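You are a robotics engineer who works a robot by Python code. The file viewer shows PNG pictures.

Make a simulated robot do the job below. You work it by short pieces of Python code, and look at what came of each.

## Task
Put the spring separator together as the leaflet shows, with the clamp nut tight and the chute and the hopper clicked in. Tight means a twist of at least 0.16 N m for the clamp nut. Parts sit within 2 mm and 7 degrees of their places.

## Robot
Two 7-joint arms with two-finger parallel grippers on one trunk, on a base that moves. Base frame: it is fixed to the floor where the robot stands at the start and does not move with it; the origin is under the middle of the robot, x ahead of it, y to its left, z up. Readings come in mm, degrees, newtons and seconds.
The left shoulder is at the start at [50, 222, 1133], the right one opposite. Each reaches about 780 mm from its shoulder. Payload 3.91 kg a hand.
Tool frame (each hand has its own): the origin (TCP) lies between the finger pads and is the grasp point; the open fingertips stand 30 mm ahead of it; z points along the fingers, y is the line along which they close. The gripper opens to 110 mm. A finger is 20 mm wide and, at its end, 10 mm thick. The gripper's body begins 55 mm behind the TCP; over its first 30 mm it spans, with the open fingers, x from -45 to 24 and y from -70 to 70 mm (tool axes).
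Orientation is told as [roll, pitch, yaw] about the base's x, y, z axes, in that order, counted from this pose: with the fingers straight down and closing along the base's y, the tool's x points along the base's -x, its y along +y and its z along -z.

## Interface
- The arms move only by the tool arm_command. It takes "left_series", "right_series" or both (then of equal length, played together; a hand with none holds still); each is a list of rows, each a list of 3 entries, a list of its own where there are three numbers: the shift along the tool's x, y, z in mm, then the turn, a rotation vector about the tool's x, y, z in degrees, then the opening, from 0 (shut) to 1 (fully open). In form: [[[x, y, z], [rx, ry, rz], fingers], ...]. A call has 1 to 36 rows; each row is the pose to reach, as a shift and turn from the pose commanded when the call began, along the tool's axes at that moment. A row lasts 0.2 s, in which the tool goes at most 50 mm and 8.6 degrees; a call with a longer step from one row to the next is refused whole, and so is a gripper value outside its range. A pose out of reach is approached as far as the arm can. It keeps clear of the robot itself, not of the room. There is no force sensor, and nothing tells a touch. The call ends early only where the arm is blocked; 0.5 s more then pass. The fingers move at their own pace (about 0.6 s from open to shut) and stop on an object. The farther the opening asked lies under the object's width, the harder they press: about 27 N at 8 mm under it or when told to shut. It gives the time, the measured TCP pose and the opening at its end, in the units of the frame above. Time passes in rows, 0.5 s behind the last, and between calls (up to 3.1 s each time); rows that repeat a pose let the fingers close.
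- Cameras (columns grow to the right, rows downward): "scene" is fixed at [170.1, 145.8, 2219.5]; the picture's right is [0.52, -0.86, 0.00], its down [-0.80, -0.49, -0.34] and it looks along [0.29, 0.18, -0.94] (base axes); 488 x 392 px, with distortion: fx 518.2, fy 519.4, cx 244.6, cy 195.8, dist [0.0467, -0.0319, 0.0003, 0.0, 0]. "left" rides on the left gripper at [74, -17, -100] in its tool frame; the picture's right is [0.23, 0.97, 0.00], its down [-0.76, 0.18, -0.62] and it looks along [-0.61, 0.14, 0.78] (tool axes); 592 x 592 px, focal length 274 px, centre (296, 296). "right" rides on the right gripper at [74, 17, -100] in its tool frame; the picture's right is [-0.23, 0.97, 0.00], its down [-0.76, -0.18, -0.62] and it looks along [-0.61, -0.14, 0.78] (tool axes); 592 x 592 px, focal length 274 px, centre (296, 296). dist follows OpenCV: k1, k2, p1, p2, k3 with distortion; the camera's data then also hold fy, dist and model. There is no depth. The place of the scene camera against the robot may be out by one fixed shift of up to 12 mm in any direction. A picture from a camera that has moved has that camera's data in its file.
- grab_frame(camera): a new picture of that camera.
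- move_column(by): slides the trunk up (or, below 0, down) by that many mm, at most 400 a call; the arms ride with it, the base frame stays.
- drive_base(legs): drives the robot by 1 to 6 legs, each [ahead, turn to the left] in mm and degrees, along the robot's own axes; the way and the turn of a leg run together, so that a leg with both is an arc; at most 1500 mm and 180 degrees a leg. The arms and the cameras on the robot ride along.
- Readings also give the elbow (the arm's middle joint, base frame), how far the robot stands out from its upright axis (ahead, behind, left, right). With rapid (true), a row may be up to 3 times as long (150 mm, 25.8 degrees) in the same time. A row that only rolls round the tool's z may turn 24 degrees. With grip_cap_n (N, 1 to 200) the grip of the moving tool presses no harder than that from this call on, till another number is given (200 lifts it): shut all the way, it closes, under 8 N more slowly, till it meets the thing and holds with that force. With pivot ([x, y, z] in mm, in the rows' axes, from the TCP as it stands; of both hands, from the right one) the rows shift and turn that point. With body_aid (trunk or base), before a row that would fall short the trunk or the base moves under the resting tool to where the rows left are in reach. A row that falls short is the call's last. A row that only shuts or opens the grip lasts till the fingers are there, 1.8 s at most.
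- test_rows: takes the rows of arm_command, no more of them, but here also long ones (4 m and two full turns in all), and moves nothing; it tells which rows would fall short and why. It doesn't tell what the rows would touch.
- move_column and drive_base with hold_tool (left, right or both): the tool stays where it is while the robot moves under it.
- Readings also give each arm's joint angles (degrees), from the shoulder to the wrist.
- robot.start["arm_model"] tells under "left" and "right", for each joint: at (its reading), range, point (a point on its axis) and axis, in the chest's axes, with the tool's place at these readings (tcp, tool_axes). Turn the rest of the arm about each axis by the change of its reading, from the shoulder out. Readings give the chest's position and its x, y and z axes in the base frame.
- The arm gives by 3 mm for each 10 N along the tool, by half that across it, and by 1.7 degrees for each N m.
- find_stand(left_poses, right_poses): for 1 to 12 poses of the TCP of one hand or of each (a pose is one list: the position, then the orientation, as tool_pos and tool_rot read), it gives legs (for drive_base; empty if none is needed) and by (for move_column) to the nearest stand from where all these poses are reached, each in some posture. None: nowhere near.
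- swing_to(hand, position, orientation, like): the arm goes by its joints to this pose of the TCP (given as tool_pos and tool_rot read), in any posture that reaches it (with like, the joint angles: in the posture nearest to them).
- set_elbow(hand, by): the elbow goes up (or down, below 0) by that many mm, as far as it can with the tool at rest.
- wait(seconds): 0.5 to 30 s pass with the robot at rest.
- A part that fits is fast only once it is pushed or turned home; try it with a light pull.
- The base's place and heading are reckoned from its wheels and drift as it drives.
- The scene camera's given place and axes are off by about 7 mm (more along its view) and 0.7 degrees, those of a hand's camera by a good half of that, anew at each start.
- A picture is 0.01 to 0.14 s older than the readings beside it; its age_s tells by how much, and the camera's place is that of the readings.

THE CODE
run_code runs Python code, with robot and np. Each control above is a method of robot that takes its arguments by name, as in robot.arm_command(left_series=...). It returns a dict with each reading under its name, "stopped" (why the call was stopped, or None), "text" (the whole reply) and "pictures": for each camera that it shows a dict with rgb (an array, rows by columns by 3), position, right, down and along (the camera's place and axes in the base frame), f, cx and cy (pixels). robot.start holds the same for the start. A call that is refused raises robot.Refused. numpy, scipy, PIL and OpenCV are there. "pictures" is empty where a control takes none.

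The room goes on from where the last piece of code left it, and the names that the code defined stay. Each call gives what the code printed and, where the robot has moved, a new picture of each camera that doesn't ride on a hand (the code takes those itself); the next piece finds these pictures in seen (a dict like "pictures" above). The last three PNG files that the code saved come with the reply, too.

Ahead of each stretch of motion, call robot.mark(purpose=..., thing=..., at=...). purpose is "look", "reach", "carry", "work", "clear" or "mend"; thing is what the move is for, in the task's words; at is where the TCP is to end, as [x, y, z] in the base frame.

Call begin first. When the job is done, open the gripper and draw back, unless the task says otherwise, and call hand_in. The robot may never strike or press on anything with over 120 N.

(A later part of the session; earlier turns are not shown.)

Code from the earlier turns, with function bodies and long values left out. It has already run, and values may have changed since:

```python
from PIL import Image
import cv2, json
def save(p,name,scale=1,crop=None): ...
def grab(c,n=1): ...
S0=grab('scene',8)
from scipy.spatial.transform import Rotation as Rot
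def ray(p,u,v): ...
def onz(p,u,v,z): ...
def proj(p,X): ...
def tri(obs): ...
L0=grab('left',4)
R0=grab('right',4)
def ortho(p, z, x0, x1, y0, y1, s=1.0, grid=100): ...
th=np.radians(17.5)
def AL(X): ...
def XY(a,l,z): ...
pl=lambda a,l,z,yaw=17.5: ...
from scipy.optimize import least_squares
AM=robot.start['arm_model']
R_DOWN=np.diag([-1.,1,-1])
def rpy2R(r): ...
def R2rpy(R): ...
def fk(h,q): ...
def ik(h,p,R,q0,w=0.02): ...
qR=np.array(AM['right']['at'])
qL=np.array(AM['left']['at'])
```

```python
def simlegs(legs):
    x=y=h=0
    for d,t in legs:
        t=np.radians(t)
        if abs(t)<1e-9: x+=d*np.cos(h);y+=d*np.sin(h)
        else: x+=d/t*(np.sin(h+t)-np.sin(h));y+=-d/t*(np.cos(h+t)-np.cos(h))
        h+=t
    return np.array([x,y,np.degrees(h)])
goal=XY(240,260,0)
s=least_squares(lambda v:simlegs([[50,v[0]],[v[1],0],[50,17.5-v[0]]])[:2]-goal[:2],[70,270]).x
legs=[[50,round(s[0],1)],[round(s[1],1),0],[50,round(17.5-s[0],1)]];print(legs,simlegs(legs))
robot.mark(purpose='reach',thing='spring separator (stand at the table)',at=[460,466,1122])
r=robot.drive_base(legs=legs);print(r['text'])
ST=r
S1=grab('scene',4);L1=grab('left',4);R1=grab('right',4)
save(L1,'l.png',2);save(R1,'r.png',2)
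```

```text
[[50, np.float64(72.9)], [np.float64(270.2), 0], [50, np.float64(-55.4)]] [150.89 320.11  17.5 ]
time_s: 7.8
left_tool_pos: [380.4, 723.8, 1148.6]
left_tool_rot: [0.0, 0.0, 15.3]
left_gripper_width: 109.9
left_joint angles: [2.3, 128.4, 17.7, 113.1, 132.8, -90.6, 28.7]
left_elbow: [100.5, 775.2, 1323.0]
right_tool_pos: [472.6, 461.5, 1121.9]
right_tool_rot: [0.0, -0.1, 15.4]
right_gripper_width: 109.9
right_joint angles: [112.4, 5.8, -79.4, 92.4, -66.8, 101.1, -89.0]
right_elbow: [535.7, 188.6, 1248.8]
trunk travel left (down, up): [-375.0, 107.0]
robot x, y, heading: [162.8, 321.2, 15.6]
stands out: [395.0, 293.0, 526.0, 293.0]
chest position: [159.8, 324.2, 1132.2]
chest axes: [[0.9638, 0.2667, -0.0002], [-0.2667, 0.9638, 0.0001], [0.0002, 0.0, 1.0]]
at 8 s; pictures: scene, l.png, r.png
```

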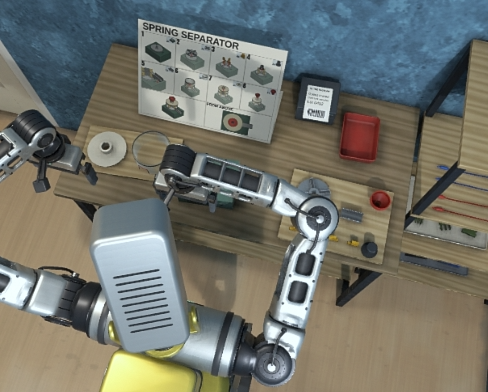

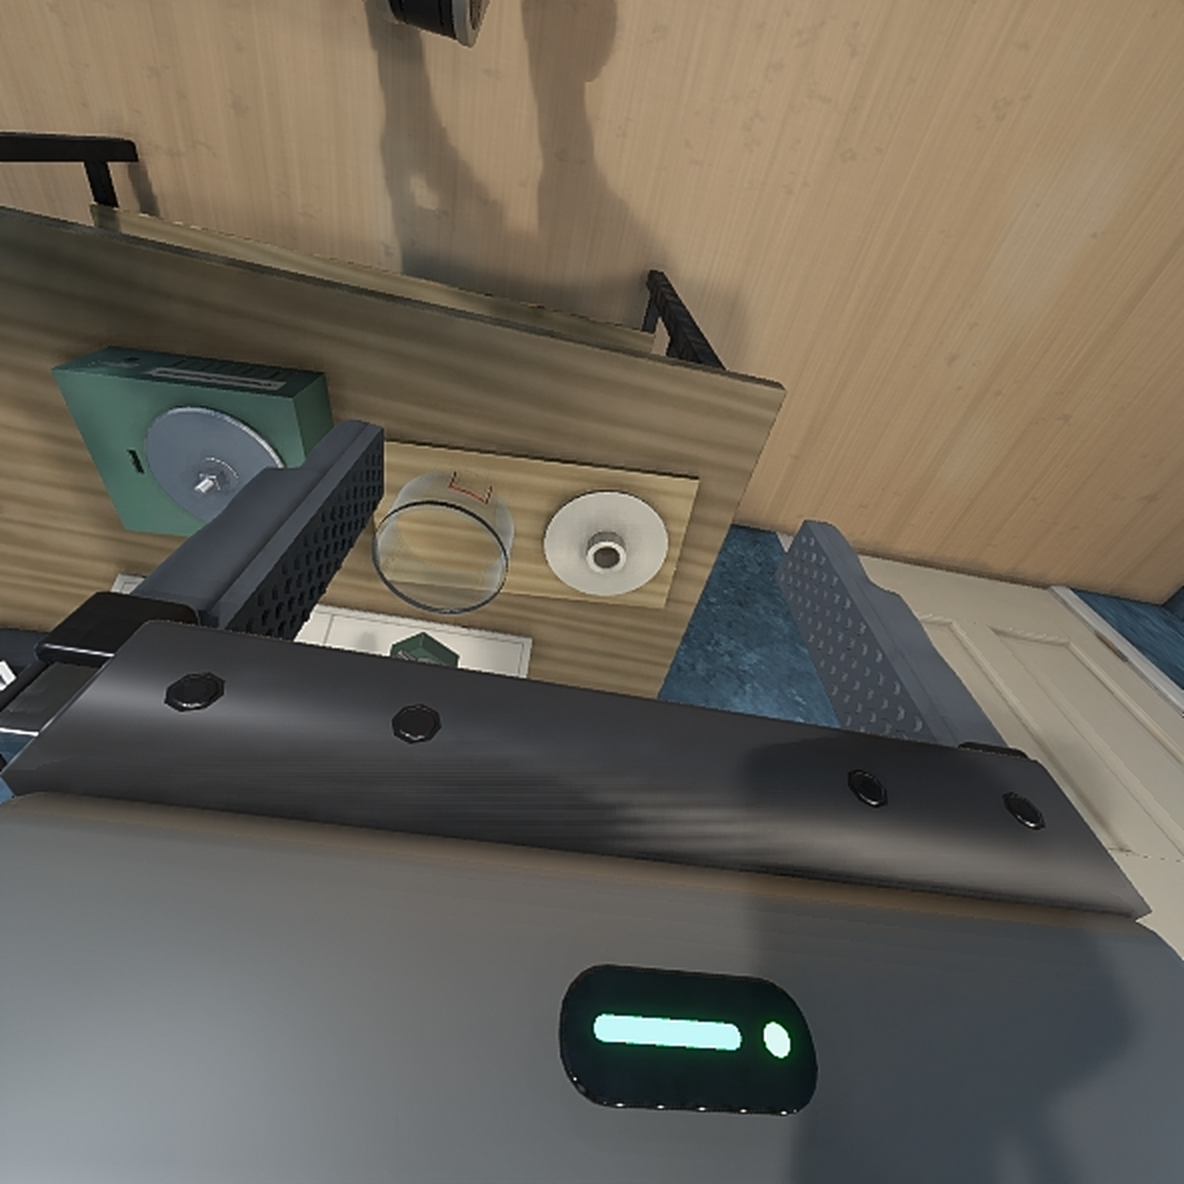

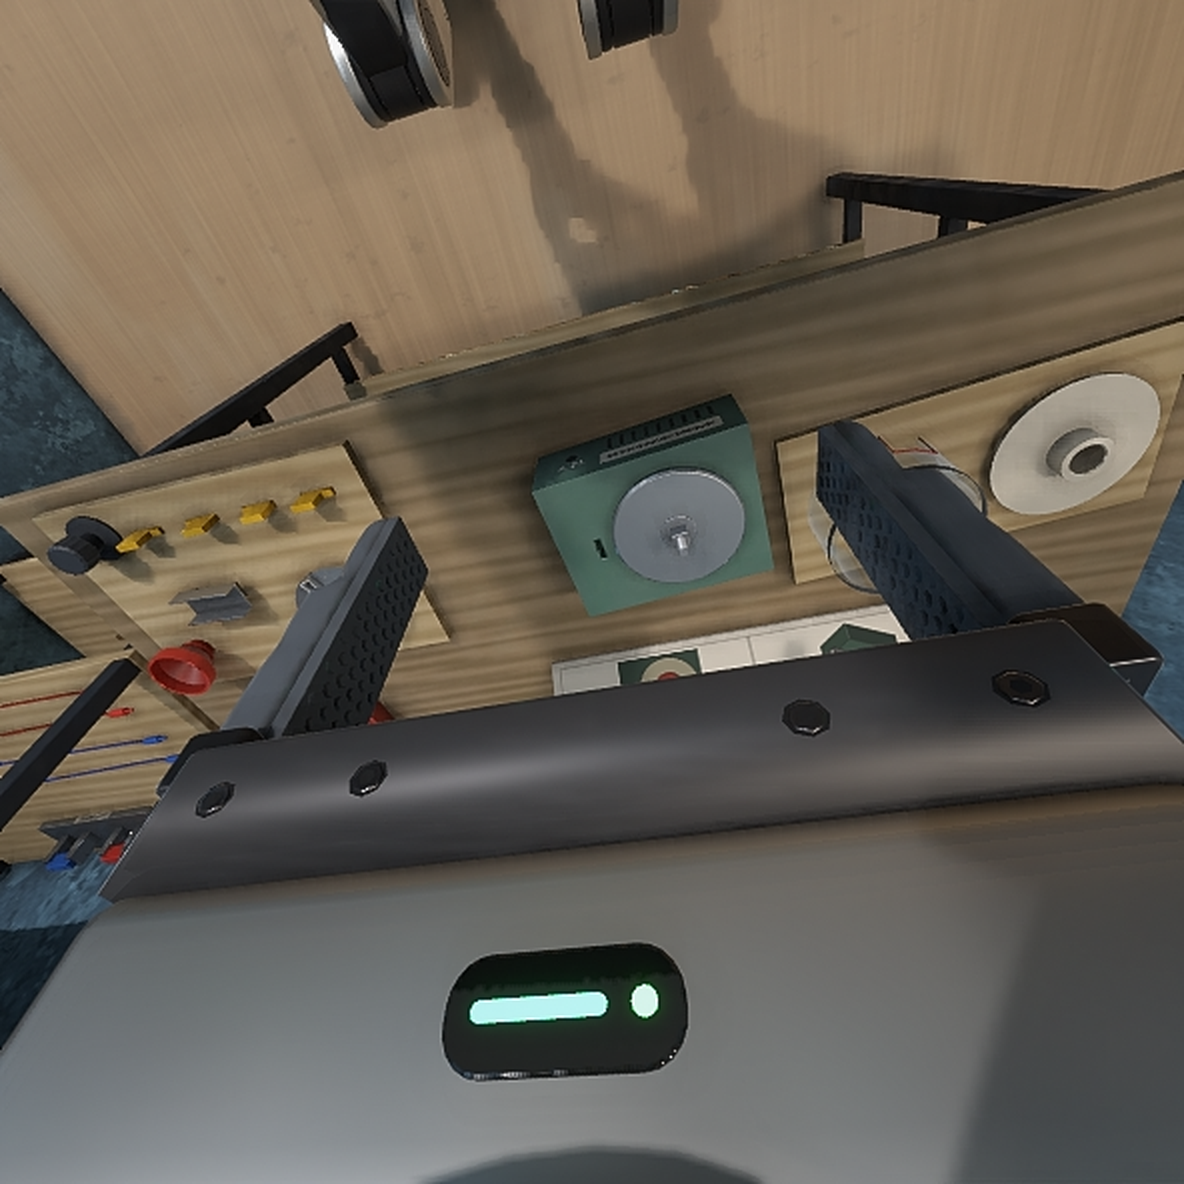

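```python
from scipy.spatial.transform import Slerp
def pose(h,r=None):
    r=r or ST
    return np.array(r[h+'_tool_pos'],float),rpy2R(r[h+'_tool_rot'])
def TR(yaw=0,pitch=0,roll=0):
    # table-relative yaw; pitch>0 tips the fingers towards tool -x (away from camera)
    return Rot.from_euler('z',yaw+17.5,degrees=True).as_matrix()@Rot.from_euler('y',-pitch,degrees=True).as_matrix()@Rot.from_euler('x',roll,degrees=True).as_matrix()@R_DOWN
GR={'left':1.0,'right':1.0}
def plan(h,wps,vmax=42,wmax=7.5,blend=40,start=None,acc=0.45,n=None,vend=None):
    """wps: list of (pos,R,grip[,vmax]) in base frame -> list of (pos,R,grip) rows on a rounded path"""
    p0,R0_=start or pose(h)
    Ps=[p0];Rs=[R0_];Gs=[GR[h]];Vs=[]
    for w in wps:
        Ps.append(np.array(w[0],float) if w[0] is not None else Ps[-1]);Rs.append(w[1] if w[1] is not None else Rs[-1]);Gs.append(w[2] if len(w)>2 and w[2] is not None else Gs[-1]);Vs.append(w[3] if len(w)>3 else vmax)
    Ps=np.array(Ps);N=len(Vs);sl=Slerp(np.arange(N+1),Rot.from_matrix(np.array(Rs)))
    L=np.linalg.norm(np.diff(Ps,axis=0),axis=1)
    u=np.linspace(0,N,400*N+1);pp=np.stack([np.interp(u,np.arange(N+1),Ps[:,k]) for k in range(3)],1)
    for i in range(1,N):
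        b=min(blend,0.45*L[i-1],0.45*L[i])
        if b<0.5: continue
        u0=i-b/L[i-1];u1=i+b/L[i];m=(u>=u0)&(u<=u1);t=((u[m]-u0)/(u1-u0))[:,None]
        A=Ps[i]+(Ps[i-1]-Ps[i])*b/L[i-1];B=Ps[i]+(Ps[i+1]-Ps[i])*b/L[i]
        pp[m]=(1-t)**2*A+2*t*(1-t)*Ps[i]+t*t*B
    rr=sl(u);rel=(rr[:-1].inv()*rr[1:]).as_rotvec(degrees=True);dr=np.linalg.norm(rel,axis=1)
    pure=np.linalg.norm(rel[:,:2],axis=1)<1e-9
    dp=np.linalg.norm(np.diff(pp,axis=0),axis=1);seg=np.minimum(u[:-1].astype(int),N-1)
    dt=np.maximum(np.maximum(dp/np.array(Vs)[seg],dr/wmax),1e-6);T=np.r_[0,np.cumsum(dt)]
    tot=T[-1];ramp=min(1.5,tot);rows=max(1,int(np.ceil(tot+ramp-0.3))) if n is None else n
    tt=np.arange(1,rows+1)/rows*(tot+ramp)
    s=np.where(tt<ramp,tt**2/(2*ramp),np.where(tt>tot,tot-(tot+ramp-tt)**2/(2*ramp),tt-ramp/2));s[-1]=tot
    uu=np.clip(np.interp(s,T,u),0,N)
    return [(np.array([np.interp(x,u,pp[:,k]) for k in range(3)]),sl(x).as_matrix(),float(np.interp(x,np.arange(N+1),Gs))) for x in uu]
def torows(path,start):
    p0,R0_=start
    return [[[round(float(x),2) for x in R0_.T@(p-p0)],[round(float(x),3) for x in Rot.from_matrix(R0_.T@R).as_rotvec(degrees=True)],round(min(1,max(0,g)),4)] for p,R,g in path]
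def brief(r,hs):
    for h in hs:
        p,R=pose(h,r);e=r[h+'_tool_rot']
        print(h,'AL',AL(p),'rp',e[:2],'yawT',round(e[2]-17.5,1),'w',r[h+'_gripper_width'],'q',r[h+'_joint angles'])
    print('t',r['time_s'],'stopped',r['stopped'],'chest',r['chest position'])
def run(paths,test=False,**kw):
    global ST
    n=max(len(v) for v in paths.values());paths={h:list(v)+[v[-1]]*(n-len(v)) for h,v in paths.items()}
    starts={h:pose(h) for h in paths}
    if test:
        r=robot.test_rows(**{h+'_series':torows(v[-36:] if False else v[:36],starts[h]) for h,v in paths.items()});print(n,'rows',r['text']);return r
    for i in range(0,n,36):
        r=robot.arm_command(**{h+'_series':torows(v[i:i+36],starts[h]) for h,v in paths.items()},**kw)
        ST=r
        for h,v in paths.items(): GR[h]=v[i:i+36][-1][2];starts[h]=v[i:i+36][-1][:2]
        if r['stopped']: print(r['text']);break
    brief(r,paths);return r
def move(h,wps,test=False,kw={},**k): return run({h:plan(h,wps,**k)},test=test,**kw)
VIEWS={}
def shot(name,h,n=4):
    p=grab(h,n);p['tool']=pose(h);p['hand']=h;p['w']=ST[h+'_gripper_width'];p['q']=ST[h+'_joint angles'];VIEWS[name]=p;return p
L1=shot('L1','left');R1=shot('R1','right')
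print(tri([(L1,205/2,486/2),(R1,683/2,548/2)]),AL(tri([(L1,205/2,486/2),(R1,683/2,548/2)])[0]))
print('lid',AL(tri([(L1,606/2,557/2),(R1,1087/2,459/2)])[0]))
print('leaf BL',AL(onz(L1,533/2,637/2,830)),AL(onz(R1,553/2,663/2,830)))
Rl=TR(8,47);cam=XY(765,355,1100);tcp=cam-Rl@np.array([74,17,-100]);print(AL(tcp))
move('right',[(tcp,Rl,1)],test=True)
```

```text
(array([613.11, 532.3 , 895.17]), array([1.58, 1.58])) [744.8  323.3  895.17]
lid [786.01 628.74 839.17]
leaf BL [907.32 576.22 830.  ] [898.05 172.94 830.  ]
[ 889.77  355.37 1085.92]
9 rows every row is in reach
at 8 s; pictures: scene
```

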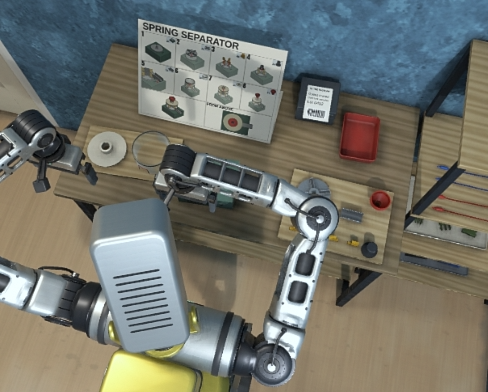

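```python
Rl=TR(8,47);cam=XY(785,355,1085);tcp=cam-Rl@np.array([74,17,-100])
robot.mark(purpose='look',thing='leaflet',at=tcp.tolist())
move('right',[(tcp,Rl,1)])
R2=shot('R2','right',8)
im=Image.fromarray(R2['rgb']).rotate(180);im.resize((1480,1480),Image.LANCZOS).save('r.png')
```

```text
right AL [ 909.02  356.66 1071.2 ] rp [0.1, -46.8] yawT 8.1 w 109.9 q [100.8, -15.8, -97.0, 36.7, -110.2, 59.1, -129.0]
t 10.3 stopped None chest [159.7, 324.1, 1132.2]
at 10 s; pictures: scene, r.png
```

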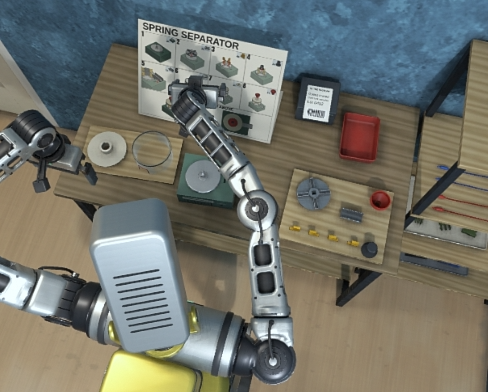

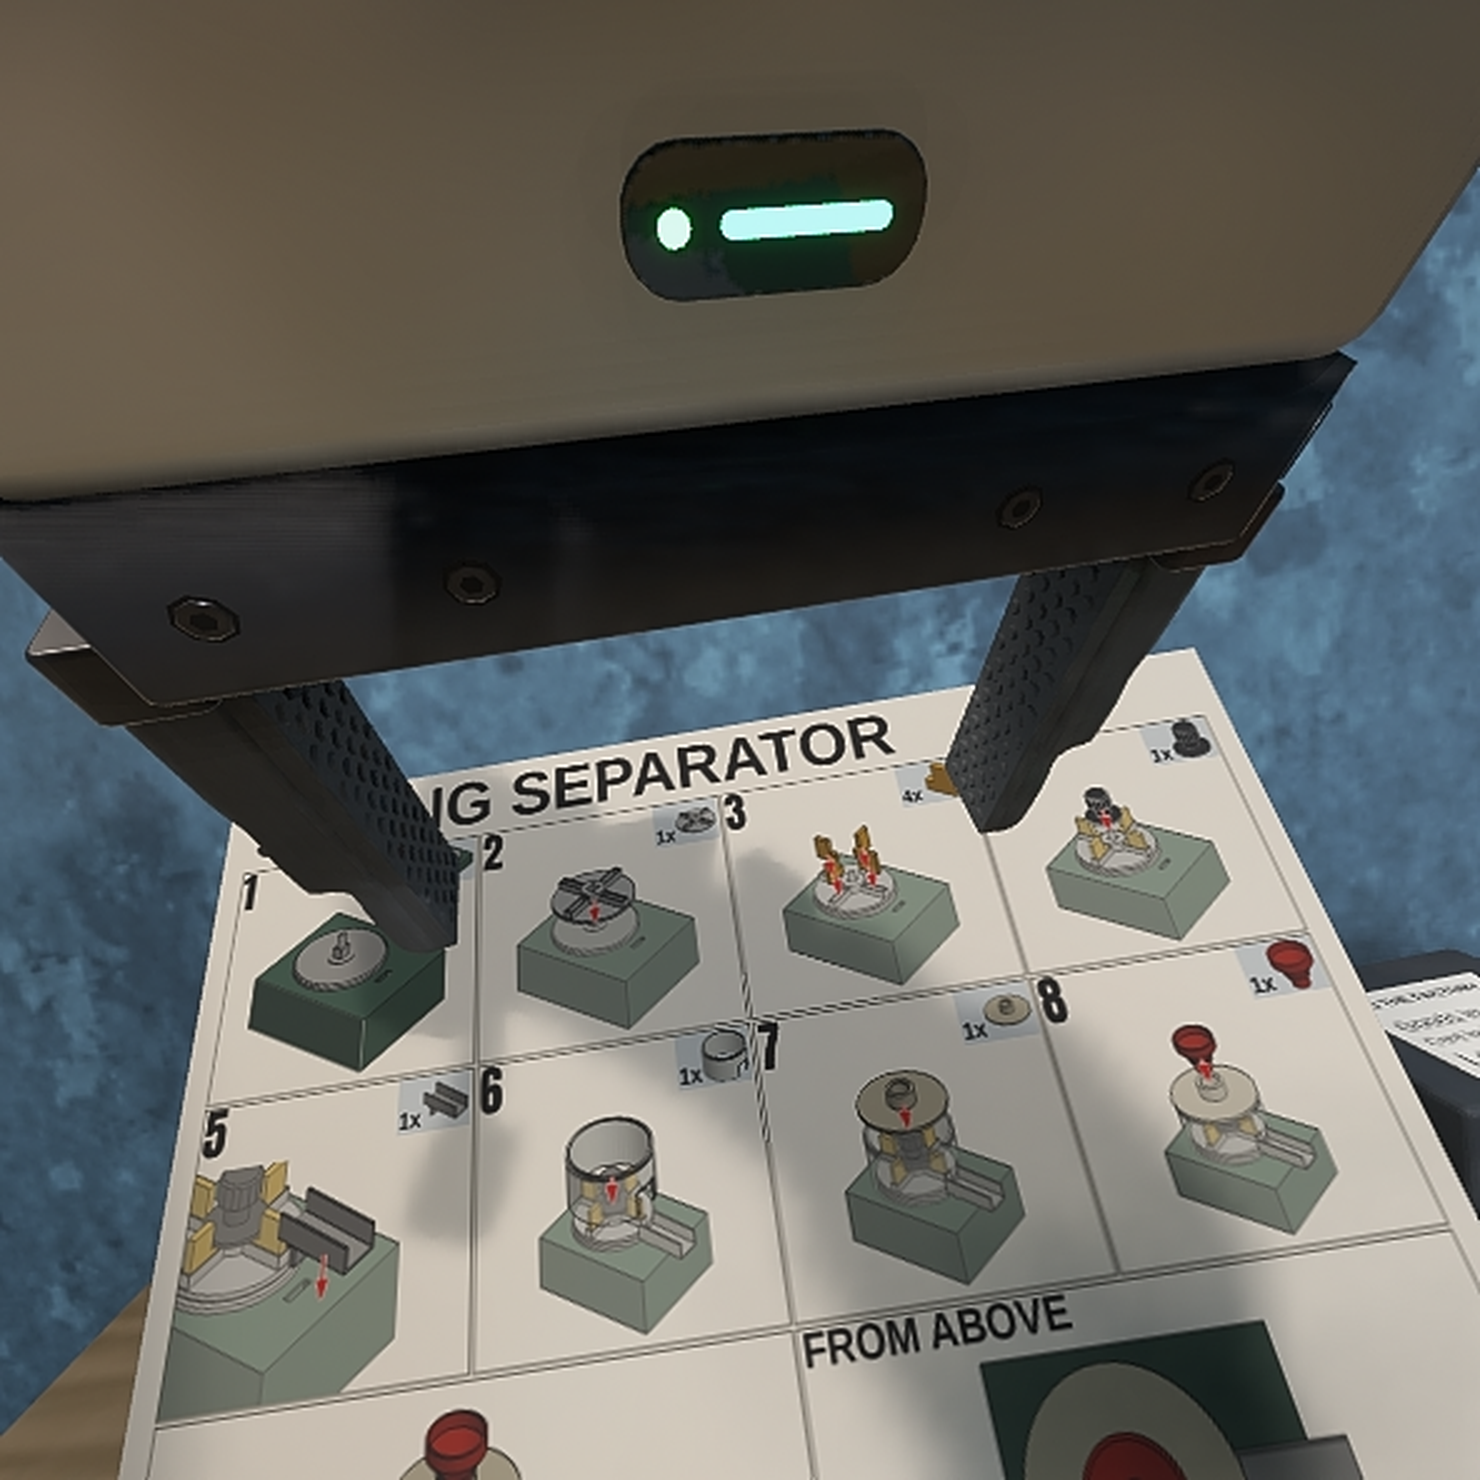

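```python
def zoom(p,name,box,s,rot=True,gamma=1.0):
    a=p['rgb']
    if gamma!=1: a=(255*(a/255.)**gamma).astype(np.uint8)
    im=Image.fromarray(a)
    if rot: im=im.rotate(180)
    im=im.crop(box);im.resize((im.width*s,im.height*s),Image.BICUBIC).save(name)
zoom(R2,'a.png',(295,280,500,400),8);zoom(R2,'b.png',(55,405,310,570),6);zoom(R2,'c.png',(85,310,295,430),7)
```

```text
at 10 s; pictures: a.png, b.png, c.png
```

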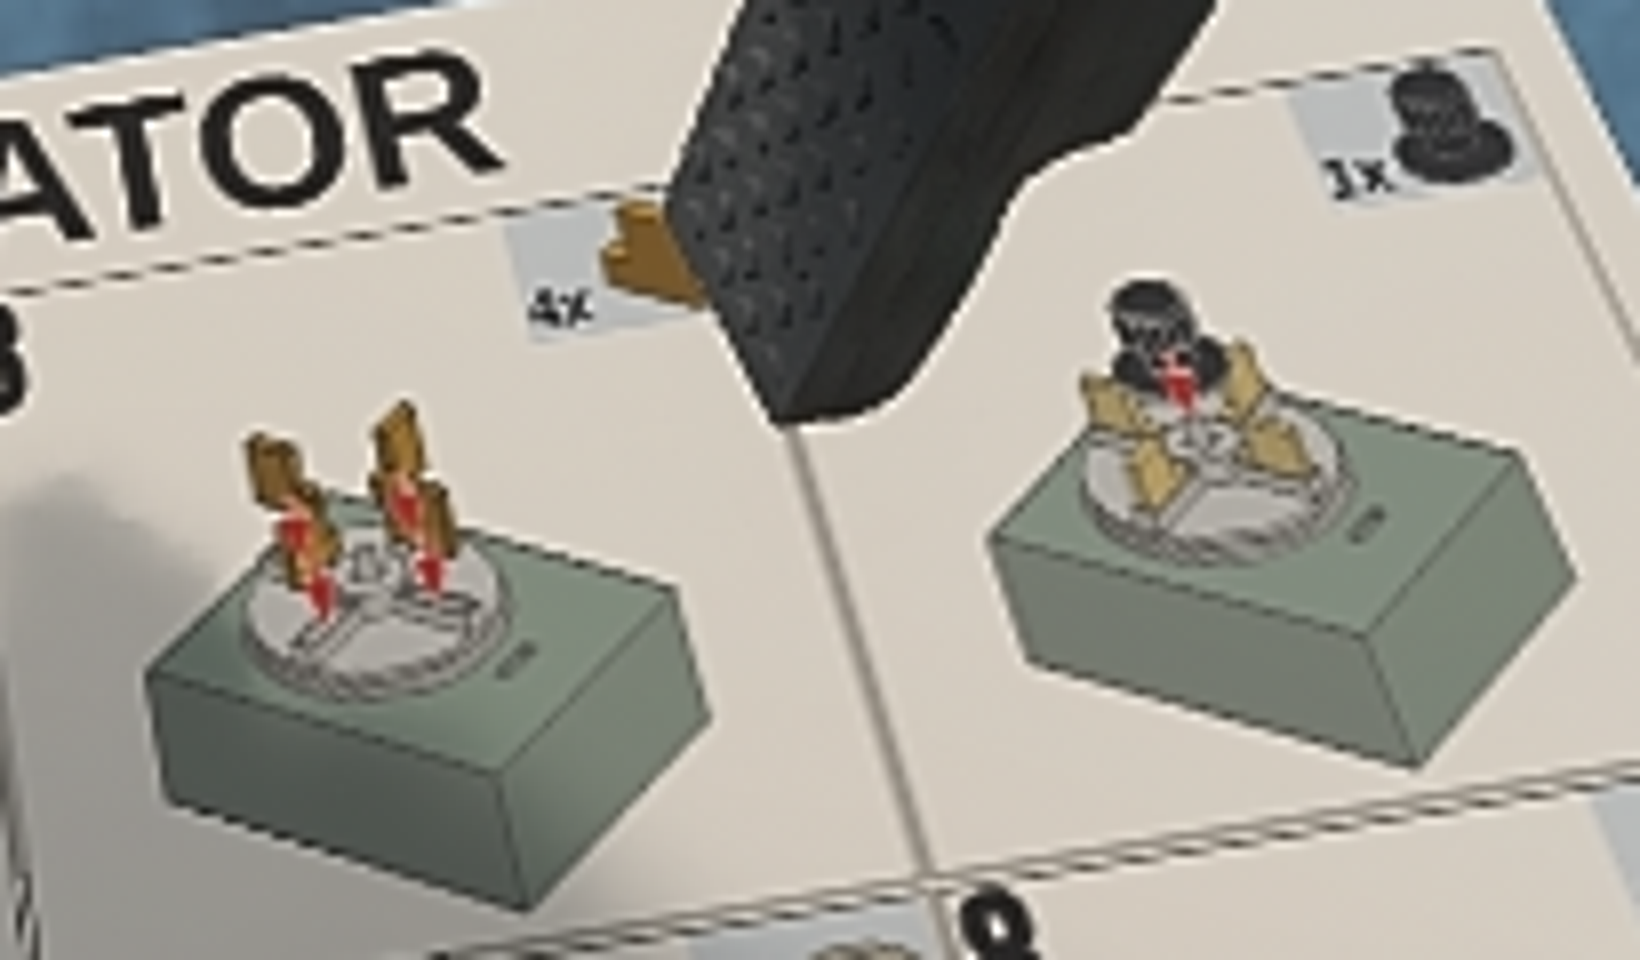

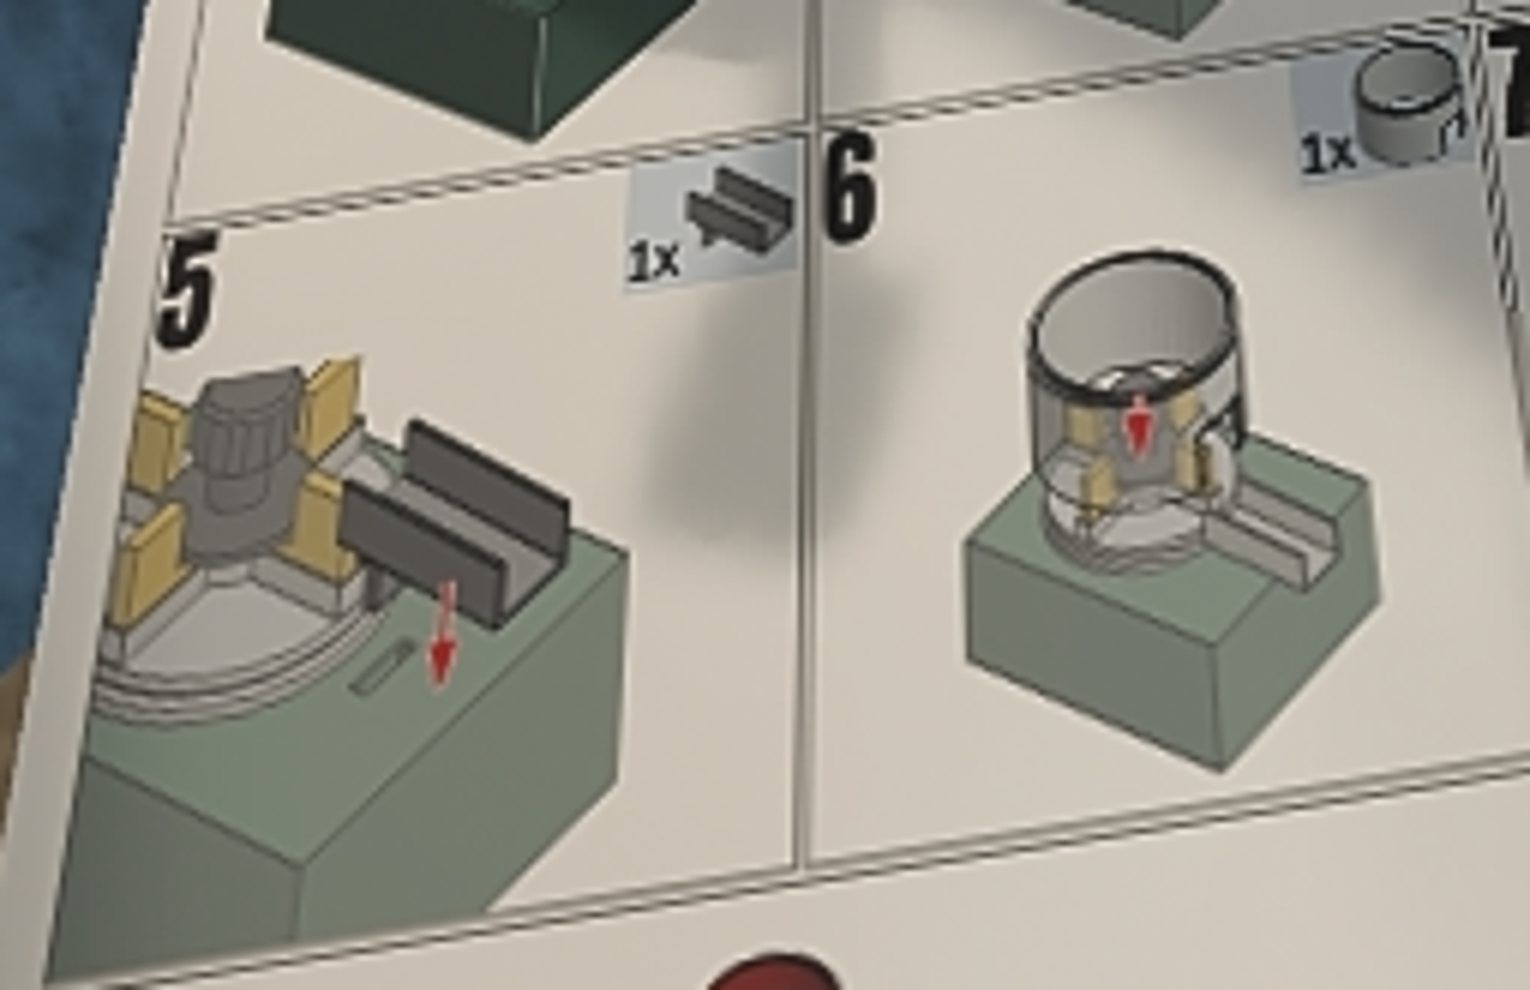

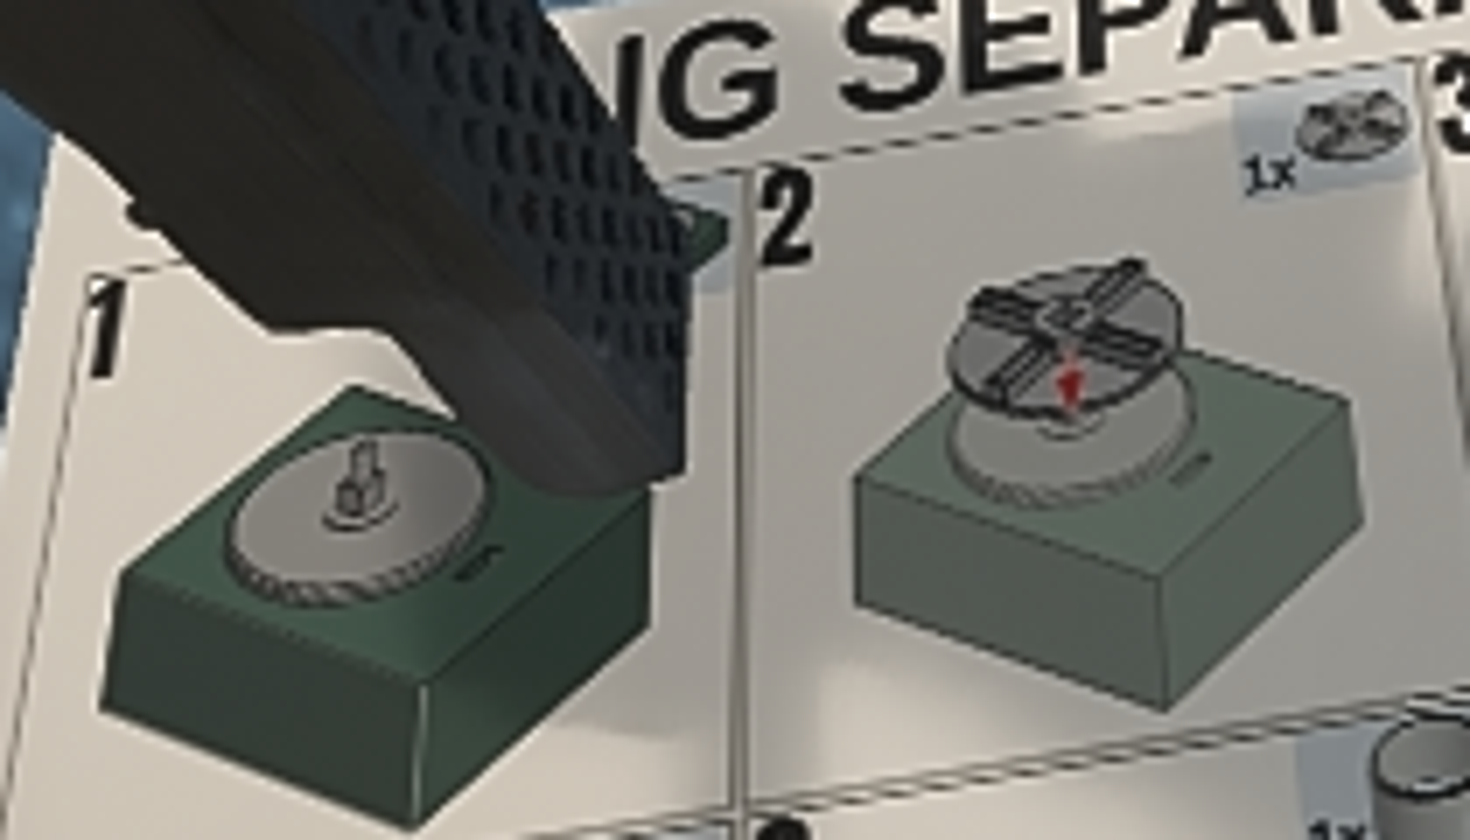

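```python
tcp=XY(775,285,965)
robot.mark(purpose='look',thing='spindle, on the way to the rotor',at=tcp.tolist())
move('right',[(tcp,TR(0,0),1)])
R3=shot('R3','right',8)
zoom(R3,'r.png',(0,230,592,592),3)
```

```text
right AL [775.07 283.66 964.4 ] rp [0.0, -0.1] yawT 0.0 w 109.9 q [93.0, -3.1, -91.1, 52.7, -86.8, 90.7, -126.3]
t 12.2 stopped None chest [159.7, 324.3, 1132.2]
at 12 s; pictures: scene, r.png
```

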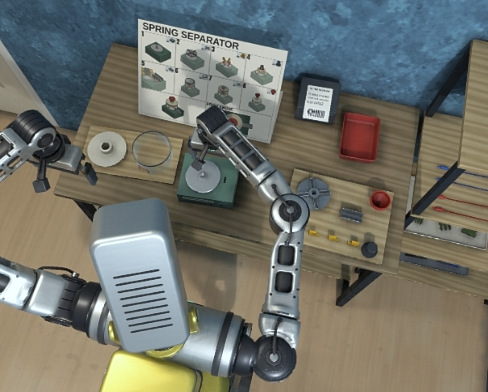

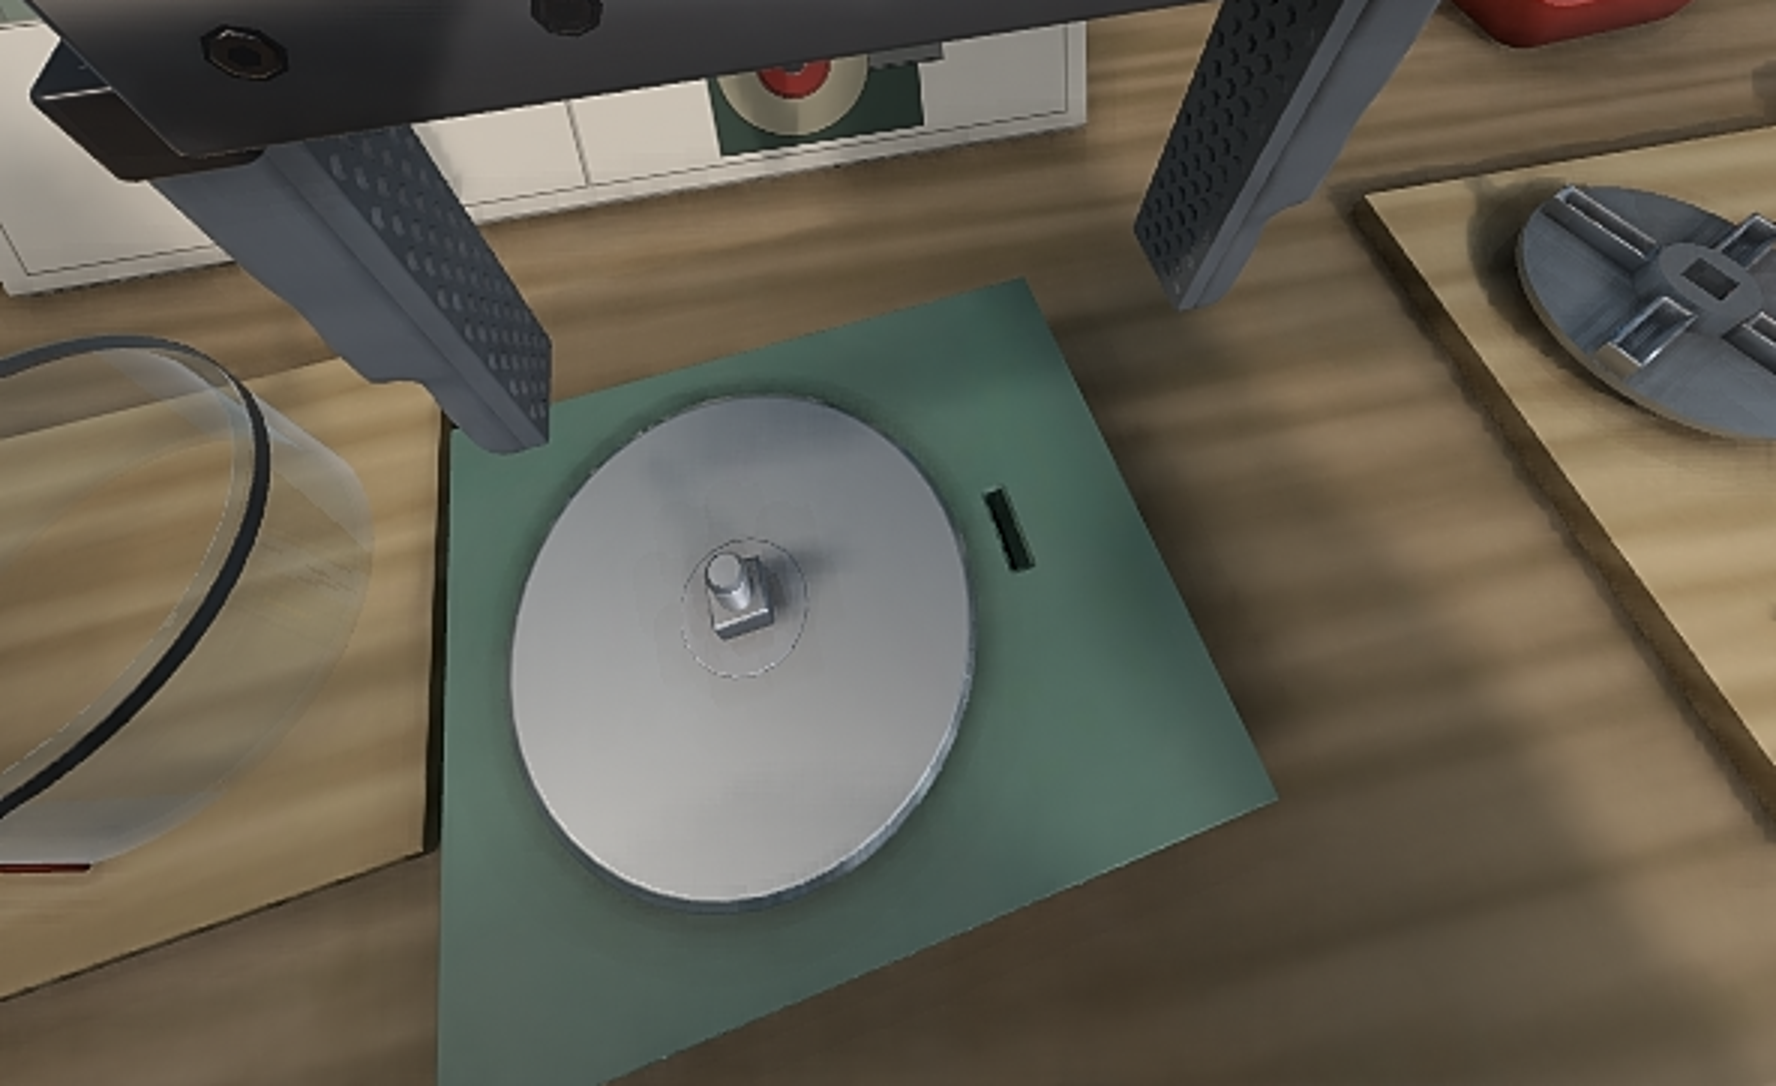

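```python
def camR(p): return np.stack([p['right'],p['down'],p['along']],1)
for k,p in VIEWS.items():
    t,R=p['tool'];print(k,R.T@(p['position']-t),Rot.from_matrix(R.T@camR(p)).as_rotvec(degrees=True))
def Z(box,s,x,y):  # pixel in a rotated zoom -> raw pixel (index coords)
    return 591-(box[0]+(x+0.5)/s-0.5),591-(box[1]+(y+0.5)/s-0.5)
b=(0,230)
for n,(a,c) in dict(FR=((1277,799),(533,492)),BR=((1025,279),(591,615)),stud=((726,572),(683,549)),boardBL=((1365,197),(449,641)),hopb=((0,0),(0,0))).items():
    if a[0]:
        X,e=tri([(R3,*Z(b,3,*a)),(R1,c[0]/2,c[1]/2)]);print(n,AL(X),e)
for z in (815,825,835): print(AL(onz(R3,*Z(b,3,1711,279),z)))
for i in range(3):
    r=robot.grab_frame(camera='right');print(r.keys() if i==0 else '',r['pictures']['right']['position'])
zoom(R3,'a.png',(200,385,300,470),12);zoom(R3,'b.png',(480,275,592,385),10)
```

```text
L1 [  72.46  -17.4  -101.6 ] [-32.53 -25.77  73.65]
R1 [  73.08   18.   -100.23] [-27.27 -34.58  98.71]
R2 [  75.57   18.87 -100.01] [-27.34 -34.48  98.83]
R3 [  73.65   19.61 -100.43] [-27.53 -34.35  98.77]
FR [691.85 226.02 862.36] [0.47 0.47]
BR [820.44 234.39 860.09] [0.19 0.19]
stud [750.2  323.97 891.95] [0.88 0.88]
boardBL [857.12  72.12 809.55] [1.32 1.32]
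[790.73 -20.23 815.  ]
[787.15  -7.27 825.  ]
[783.56   5.68 835.  ]
dict_keys(['stopped', 'text', 'taken', 'pictures']) [ 577.6  500.1 1064.7]
 [ 577.6  500.1 1064.7]
 [ 577.6  500.1 1064.7]
at 12 s; pictures: a.png, b.png
```

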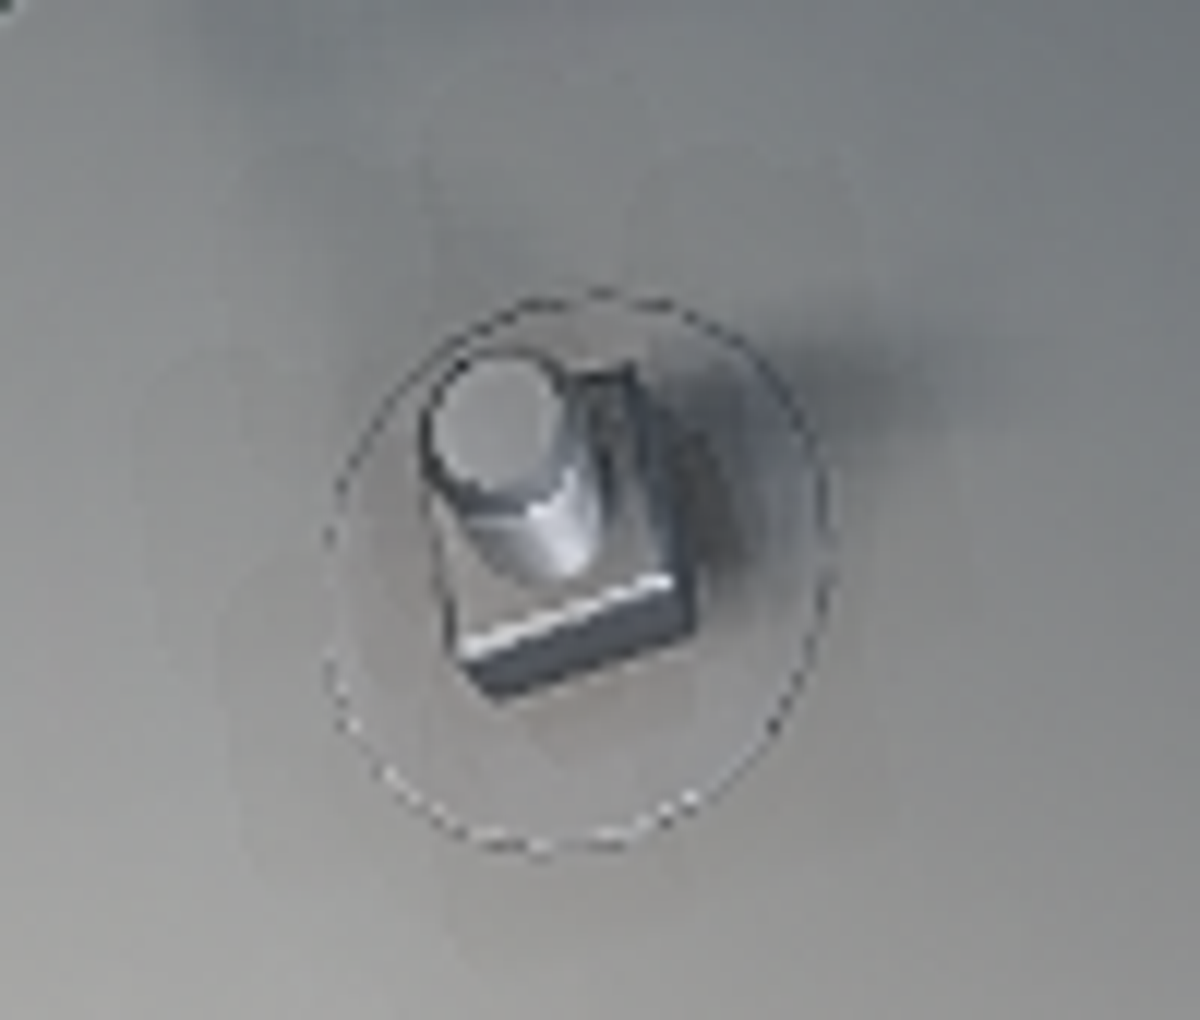

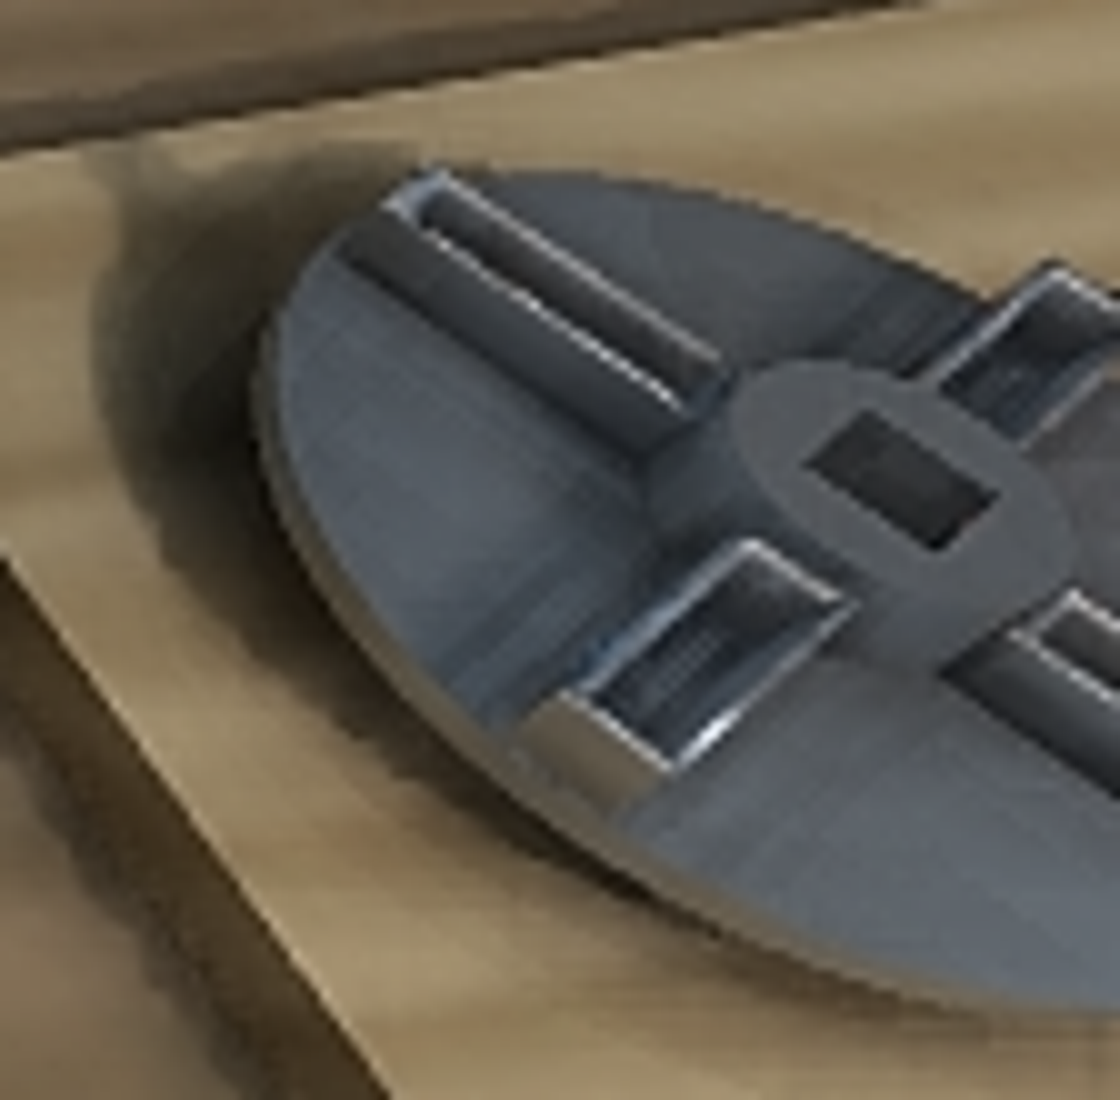

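```python
tcp=XY(787,-5,915)
robot.mark(purpose='reach',thing='rotor',at=XY(787,-5,850).tolist())
move('right',[(XY(783,140,965),TR(-12),0.8),(tcp,TR(-23),0.6)])
R4=shot('R4','right',8)
zoom(R4,'r.png',(0,230,592,592),3)
p=R4;t,R=p['tool'];print(R.T@(p['position']-t),Rot.from_matrix(R.T@camR(p)).as_rotvec(degrees=True))
```

```text
right AL [786.56  -3.8  917.3 ] rp [0.0, 0.0] yawT -23.2 w 66.1 q [88.4, 37.9, -92.6, 71.8, -90.1, 86.2, -124.9]
t 14.7 stopped None chest [159.7, 324.3, 1132.2]
[ 72.44  18.9  -96.8 ] [-27.42 -34.57  98.7 ]
at 15 s; pictures: scene, r.png
```

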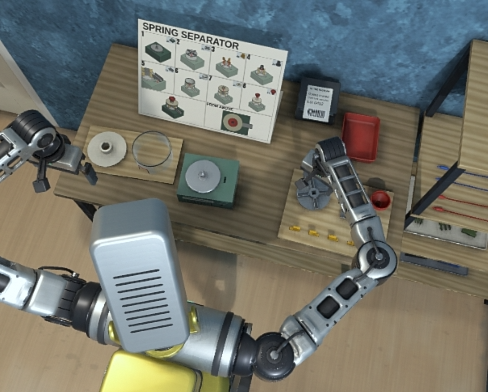

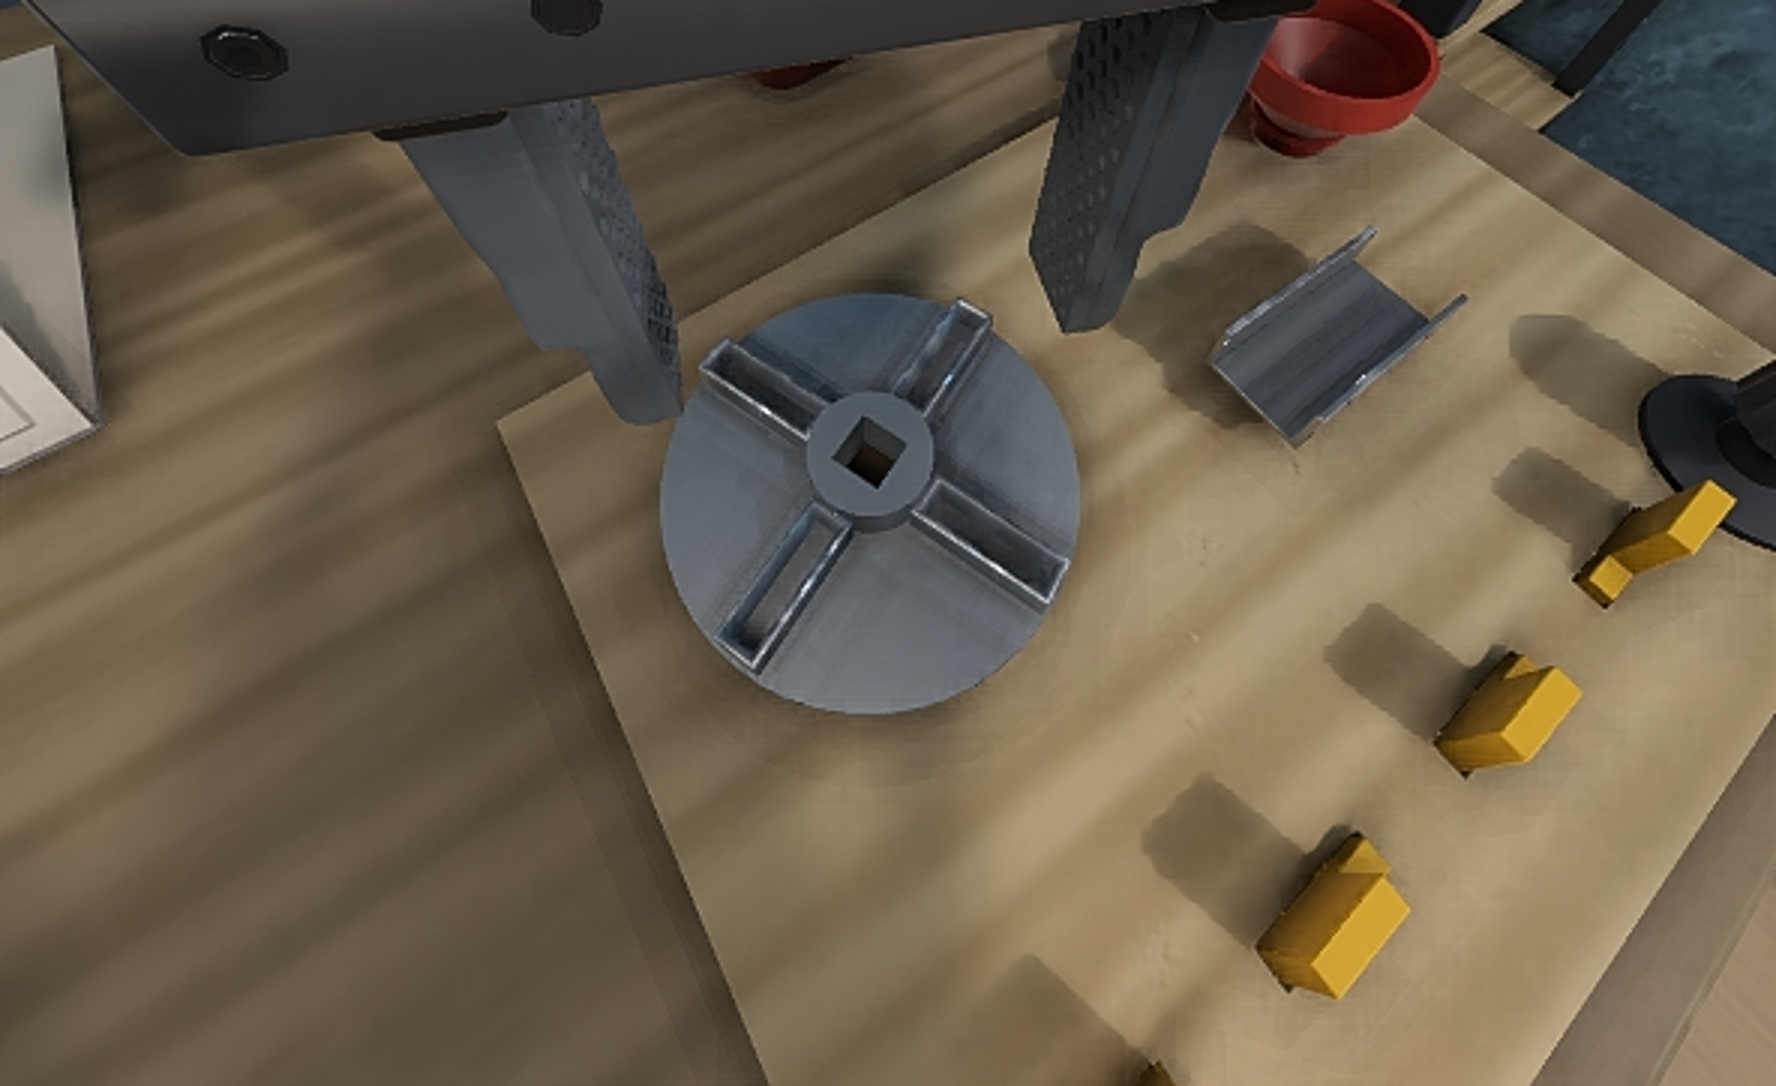

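```python
print(ST['chest axes'],ST['chest position'])
CH_R=np.array(ST['chest axes']).T;CH_p=np.array(ST['chest position'])
tg=[(XY(785,355,1085)-TR(8,47)@np.array([74,17,-100]),TR(8,47)),(XY(775,285,965),TR(0)),(XY(787,-5,915),TR(-23))]
C=VIEWS['R1']['tool'];Cs=[C]
for k,t in zip(['R1','R2','R3'],tg):
    M=VIEWS[k]['tool'];C=(C[0]+C[1]@M[1].T@(t[0]-M[0]),C[1]@M[1].T@t[1]);Cs.append(C)
Rc_nom=Rot.from_rotvec([-27.39,-34.5,98.75],degrees=True).as_matrix()
for k,C in zip(['R1','R2','R3','R4'],Cs):
    p=VIEWS[k];P_,R_,_=fk('right',p['q']);P_=CH_R@P_+CH_p;R_=CH_R@R_
    Rt=camR(p)@Rc_nom.T;pc=p['position']-Rt@np.array([74,17,-100])
    rv=lambda R:Rot.from_matrix(R@C[1].T).as_rotvec(degrees=True)
    print(k,'cmd',AL(C[0]),'| tool',AL(p['tool'][0]-C[0]),rv(p['tool'][1]),'| cam',AL(pc-C[0]),rv(Rt),'| fk',AL(P_-C[0]),rv(R_))
```

```text
[[0.9639, 0.2664, 0.0], [-0.2664, 0.9639, 0.0], [0.0, 0.0, 1.0]] [159.7, 324.3, 1132.2]
R1 cmd [ 589.5   298.03 1121.9 ] | tool [0. 0. 0.] [0. 0. 0.] | cam [0.89 0.75 0.22] [-0.13 -0.   -0.  ] | fk [-0.26 -0.41  0.27] [-0.05  0.03  0.02]
R2 cmd [ 909.77  355.37 1070.92] | tool [-0.74  1.29  0.28] [-0.02  0.21  0.17] | cam [-2.1   2.92 -0.96] [0.02 0.28 0.13] | fk [-1.99  0.57 -1.58] [0.02 0.34 0.25]
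R3 cmd [775.91 284.04 964.28] | tool [-0.84 -0.38  0.12] [0.01 0.11 0.17] | cam [-0.47  2.58  0.5 ] [0.17 0.16 0.22] | fk [-0.78 -0.45 -1.8 ] [0.1  0.22 0.21]
R4 cmd [787.06  -4.69 915.11] | tool [-0.5   0.89  2.19] [ 0.01  0.11 -0.03] | cam [ 1.77  1.95 -0.91] [-0.04  0.06  0.  ] | fk [0.2  1.01 0.18] [-0.01  0.1  -0.05]
at 15 s; pictures: none, as the robot has not moved
```

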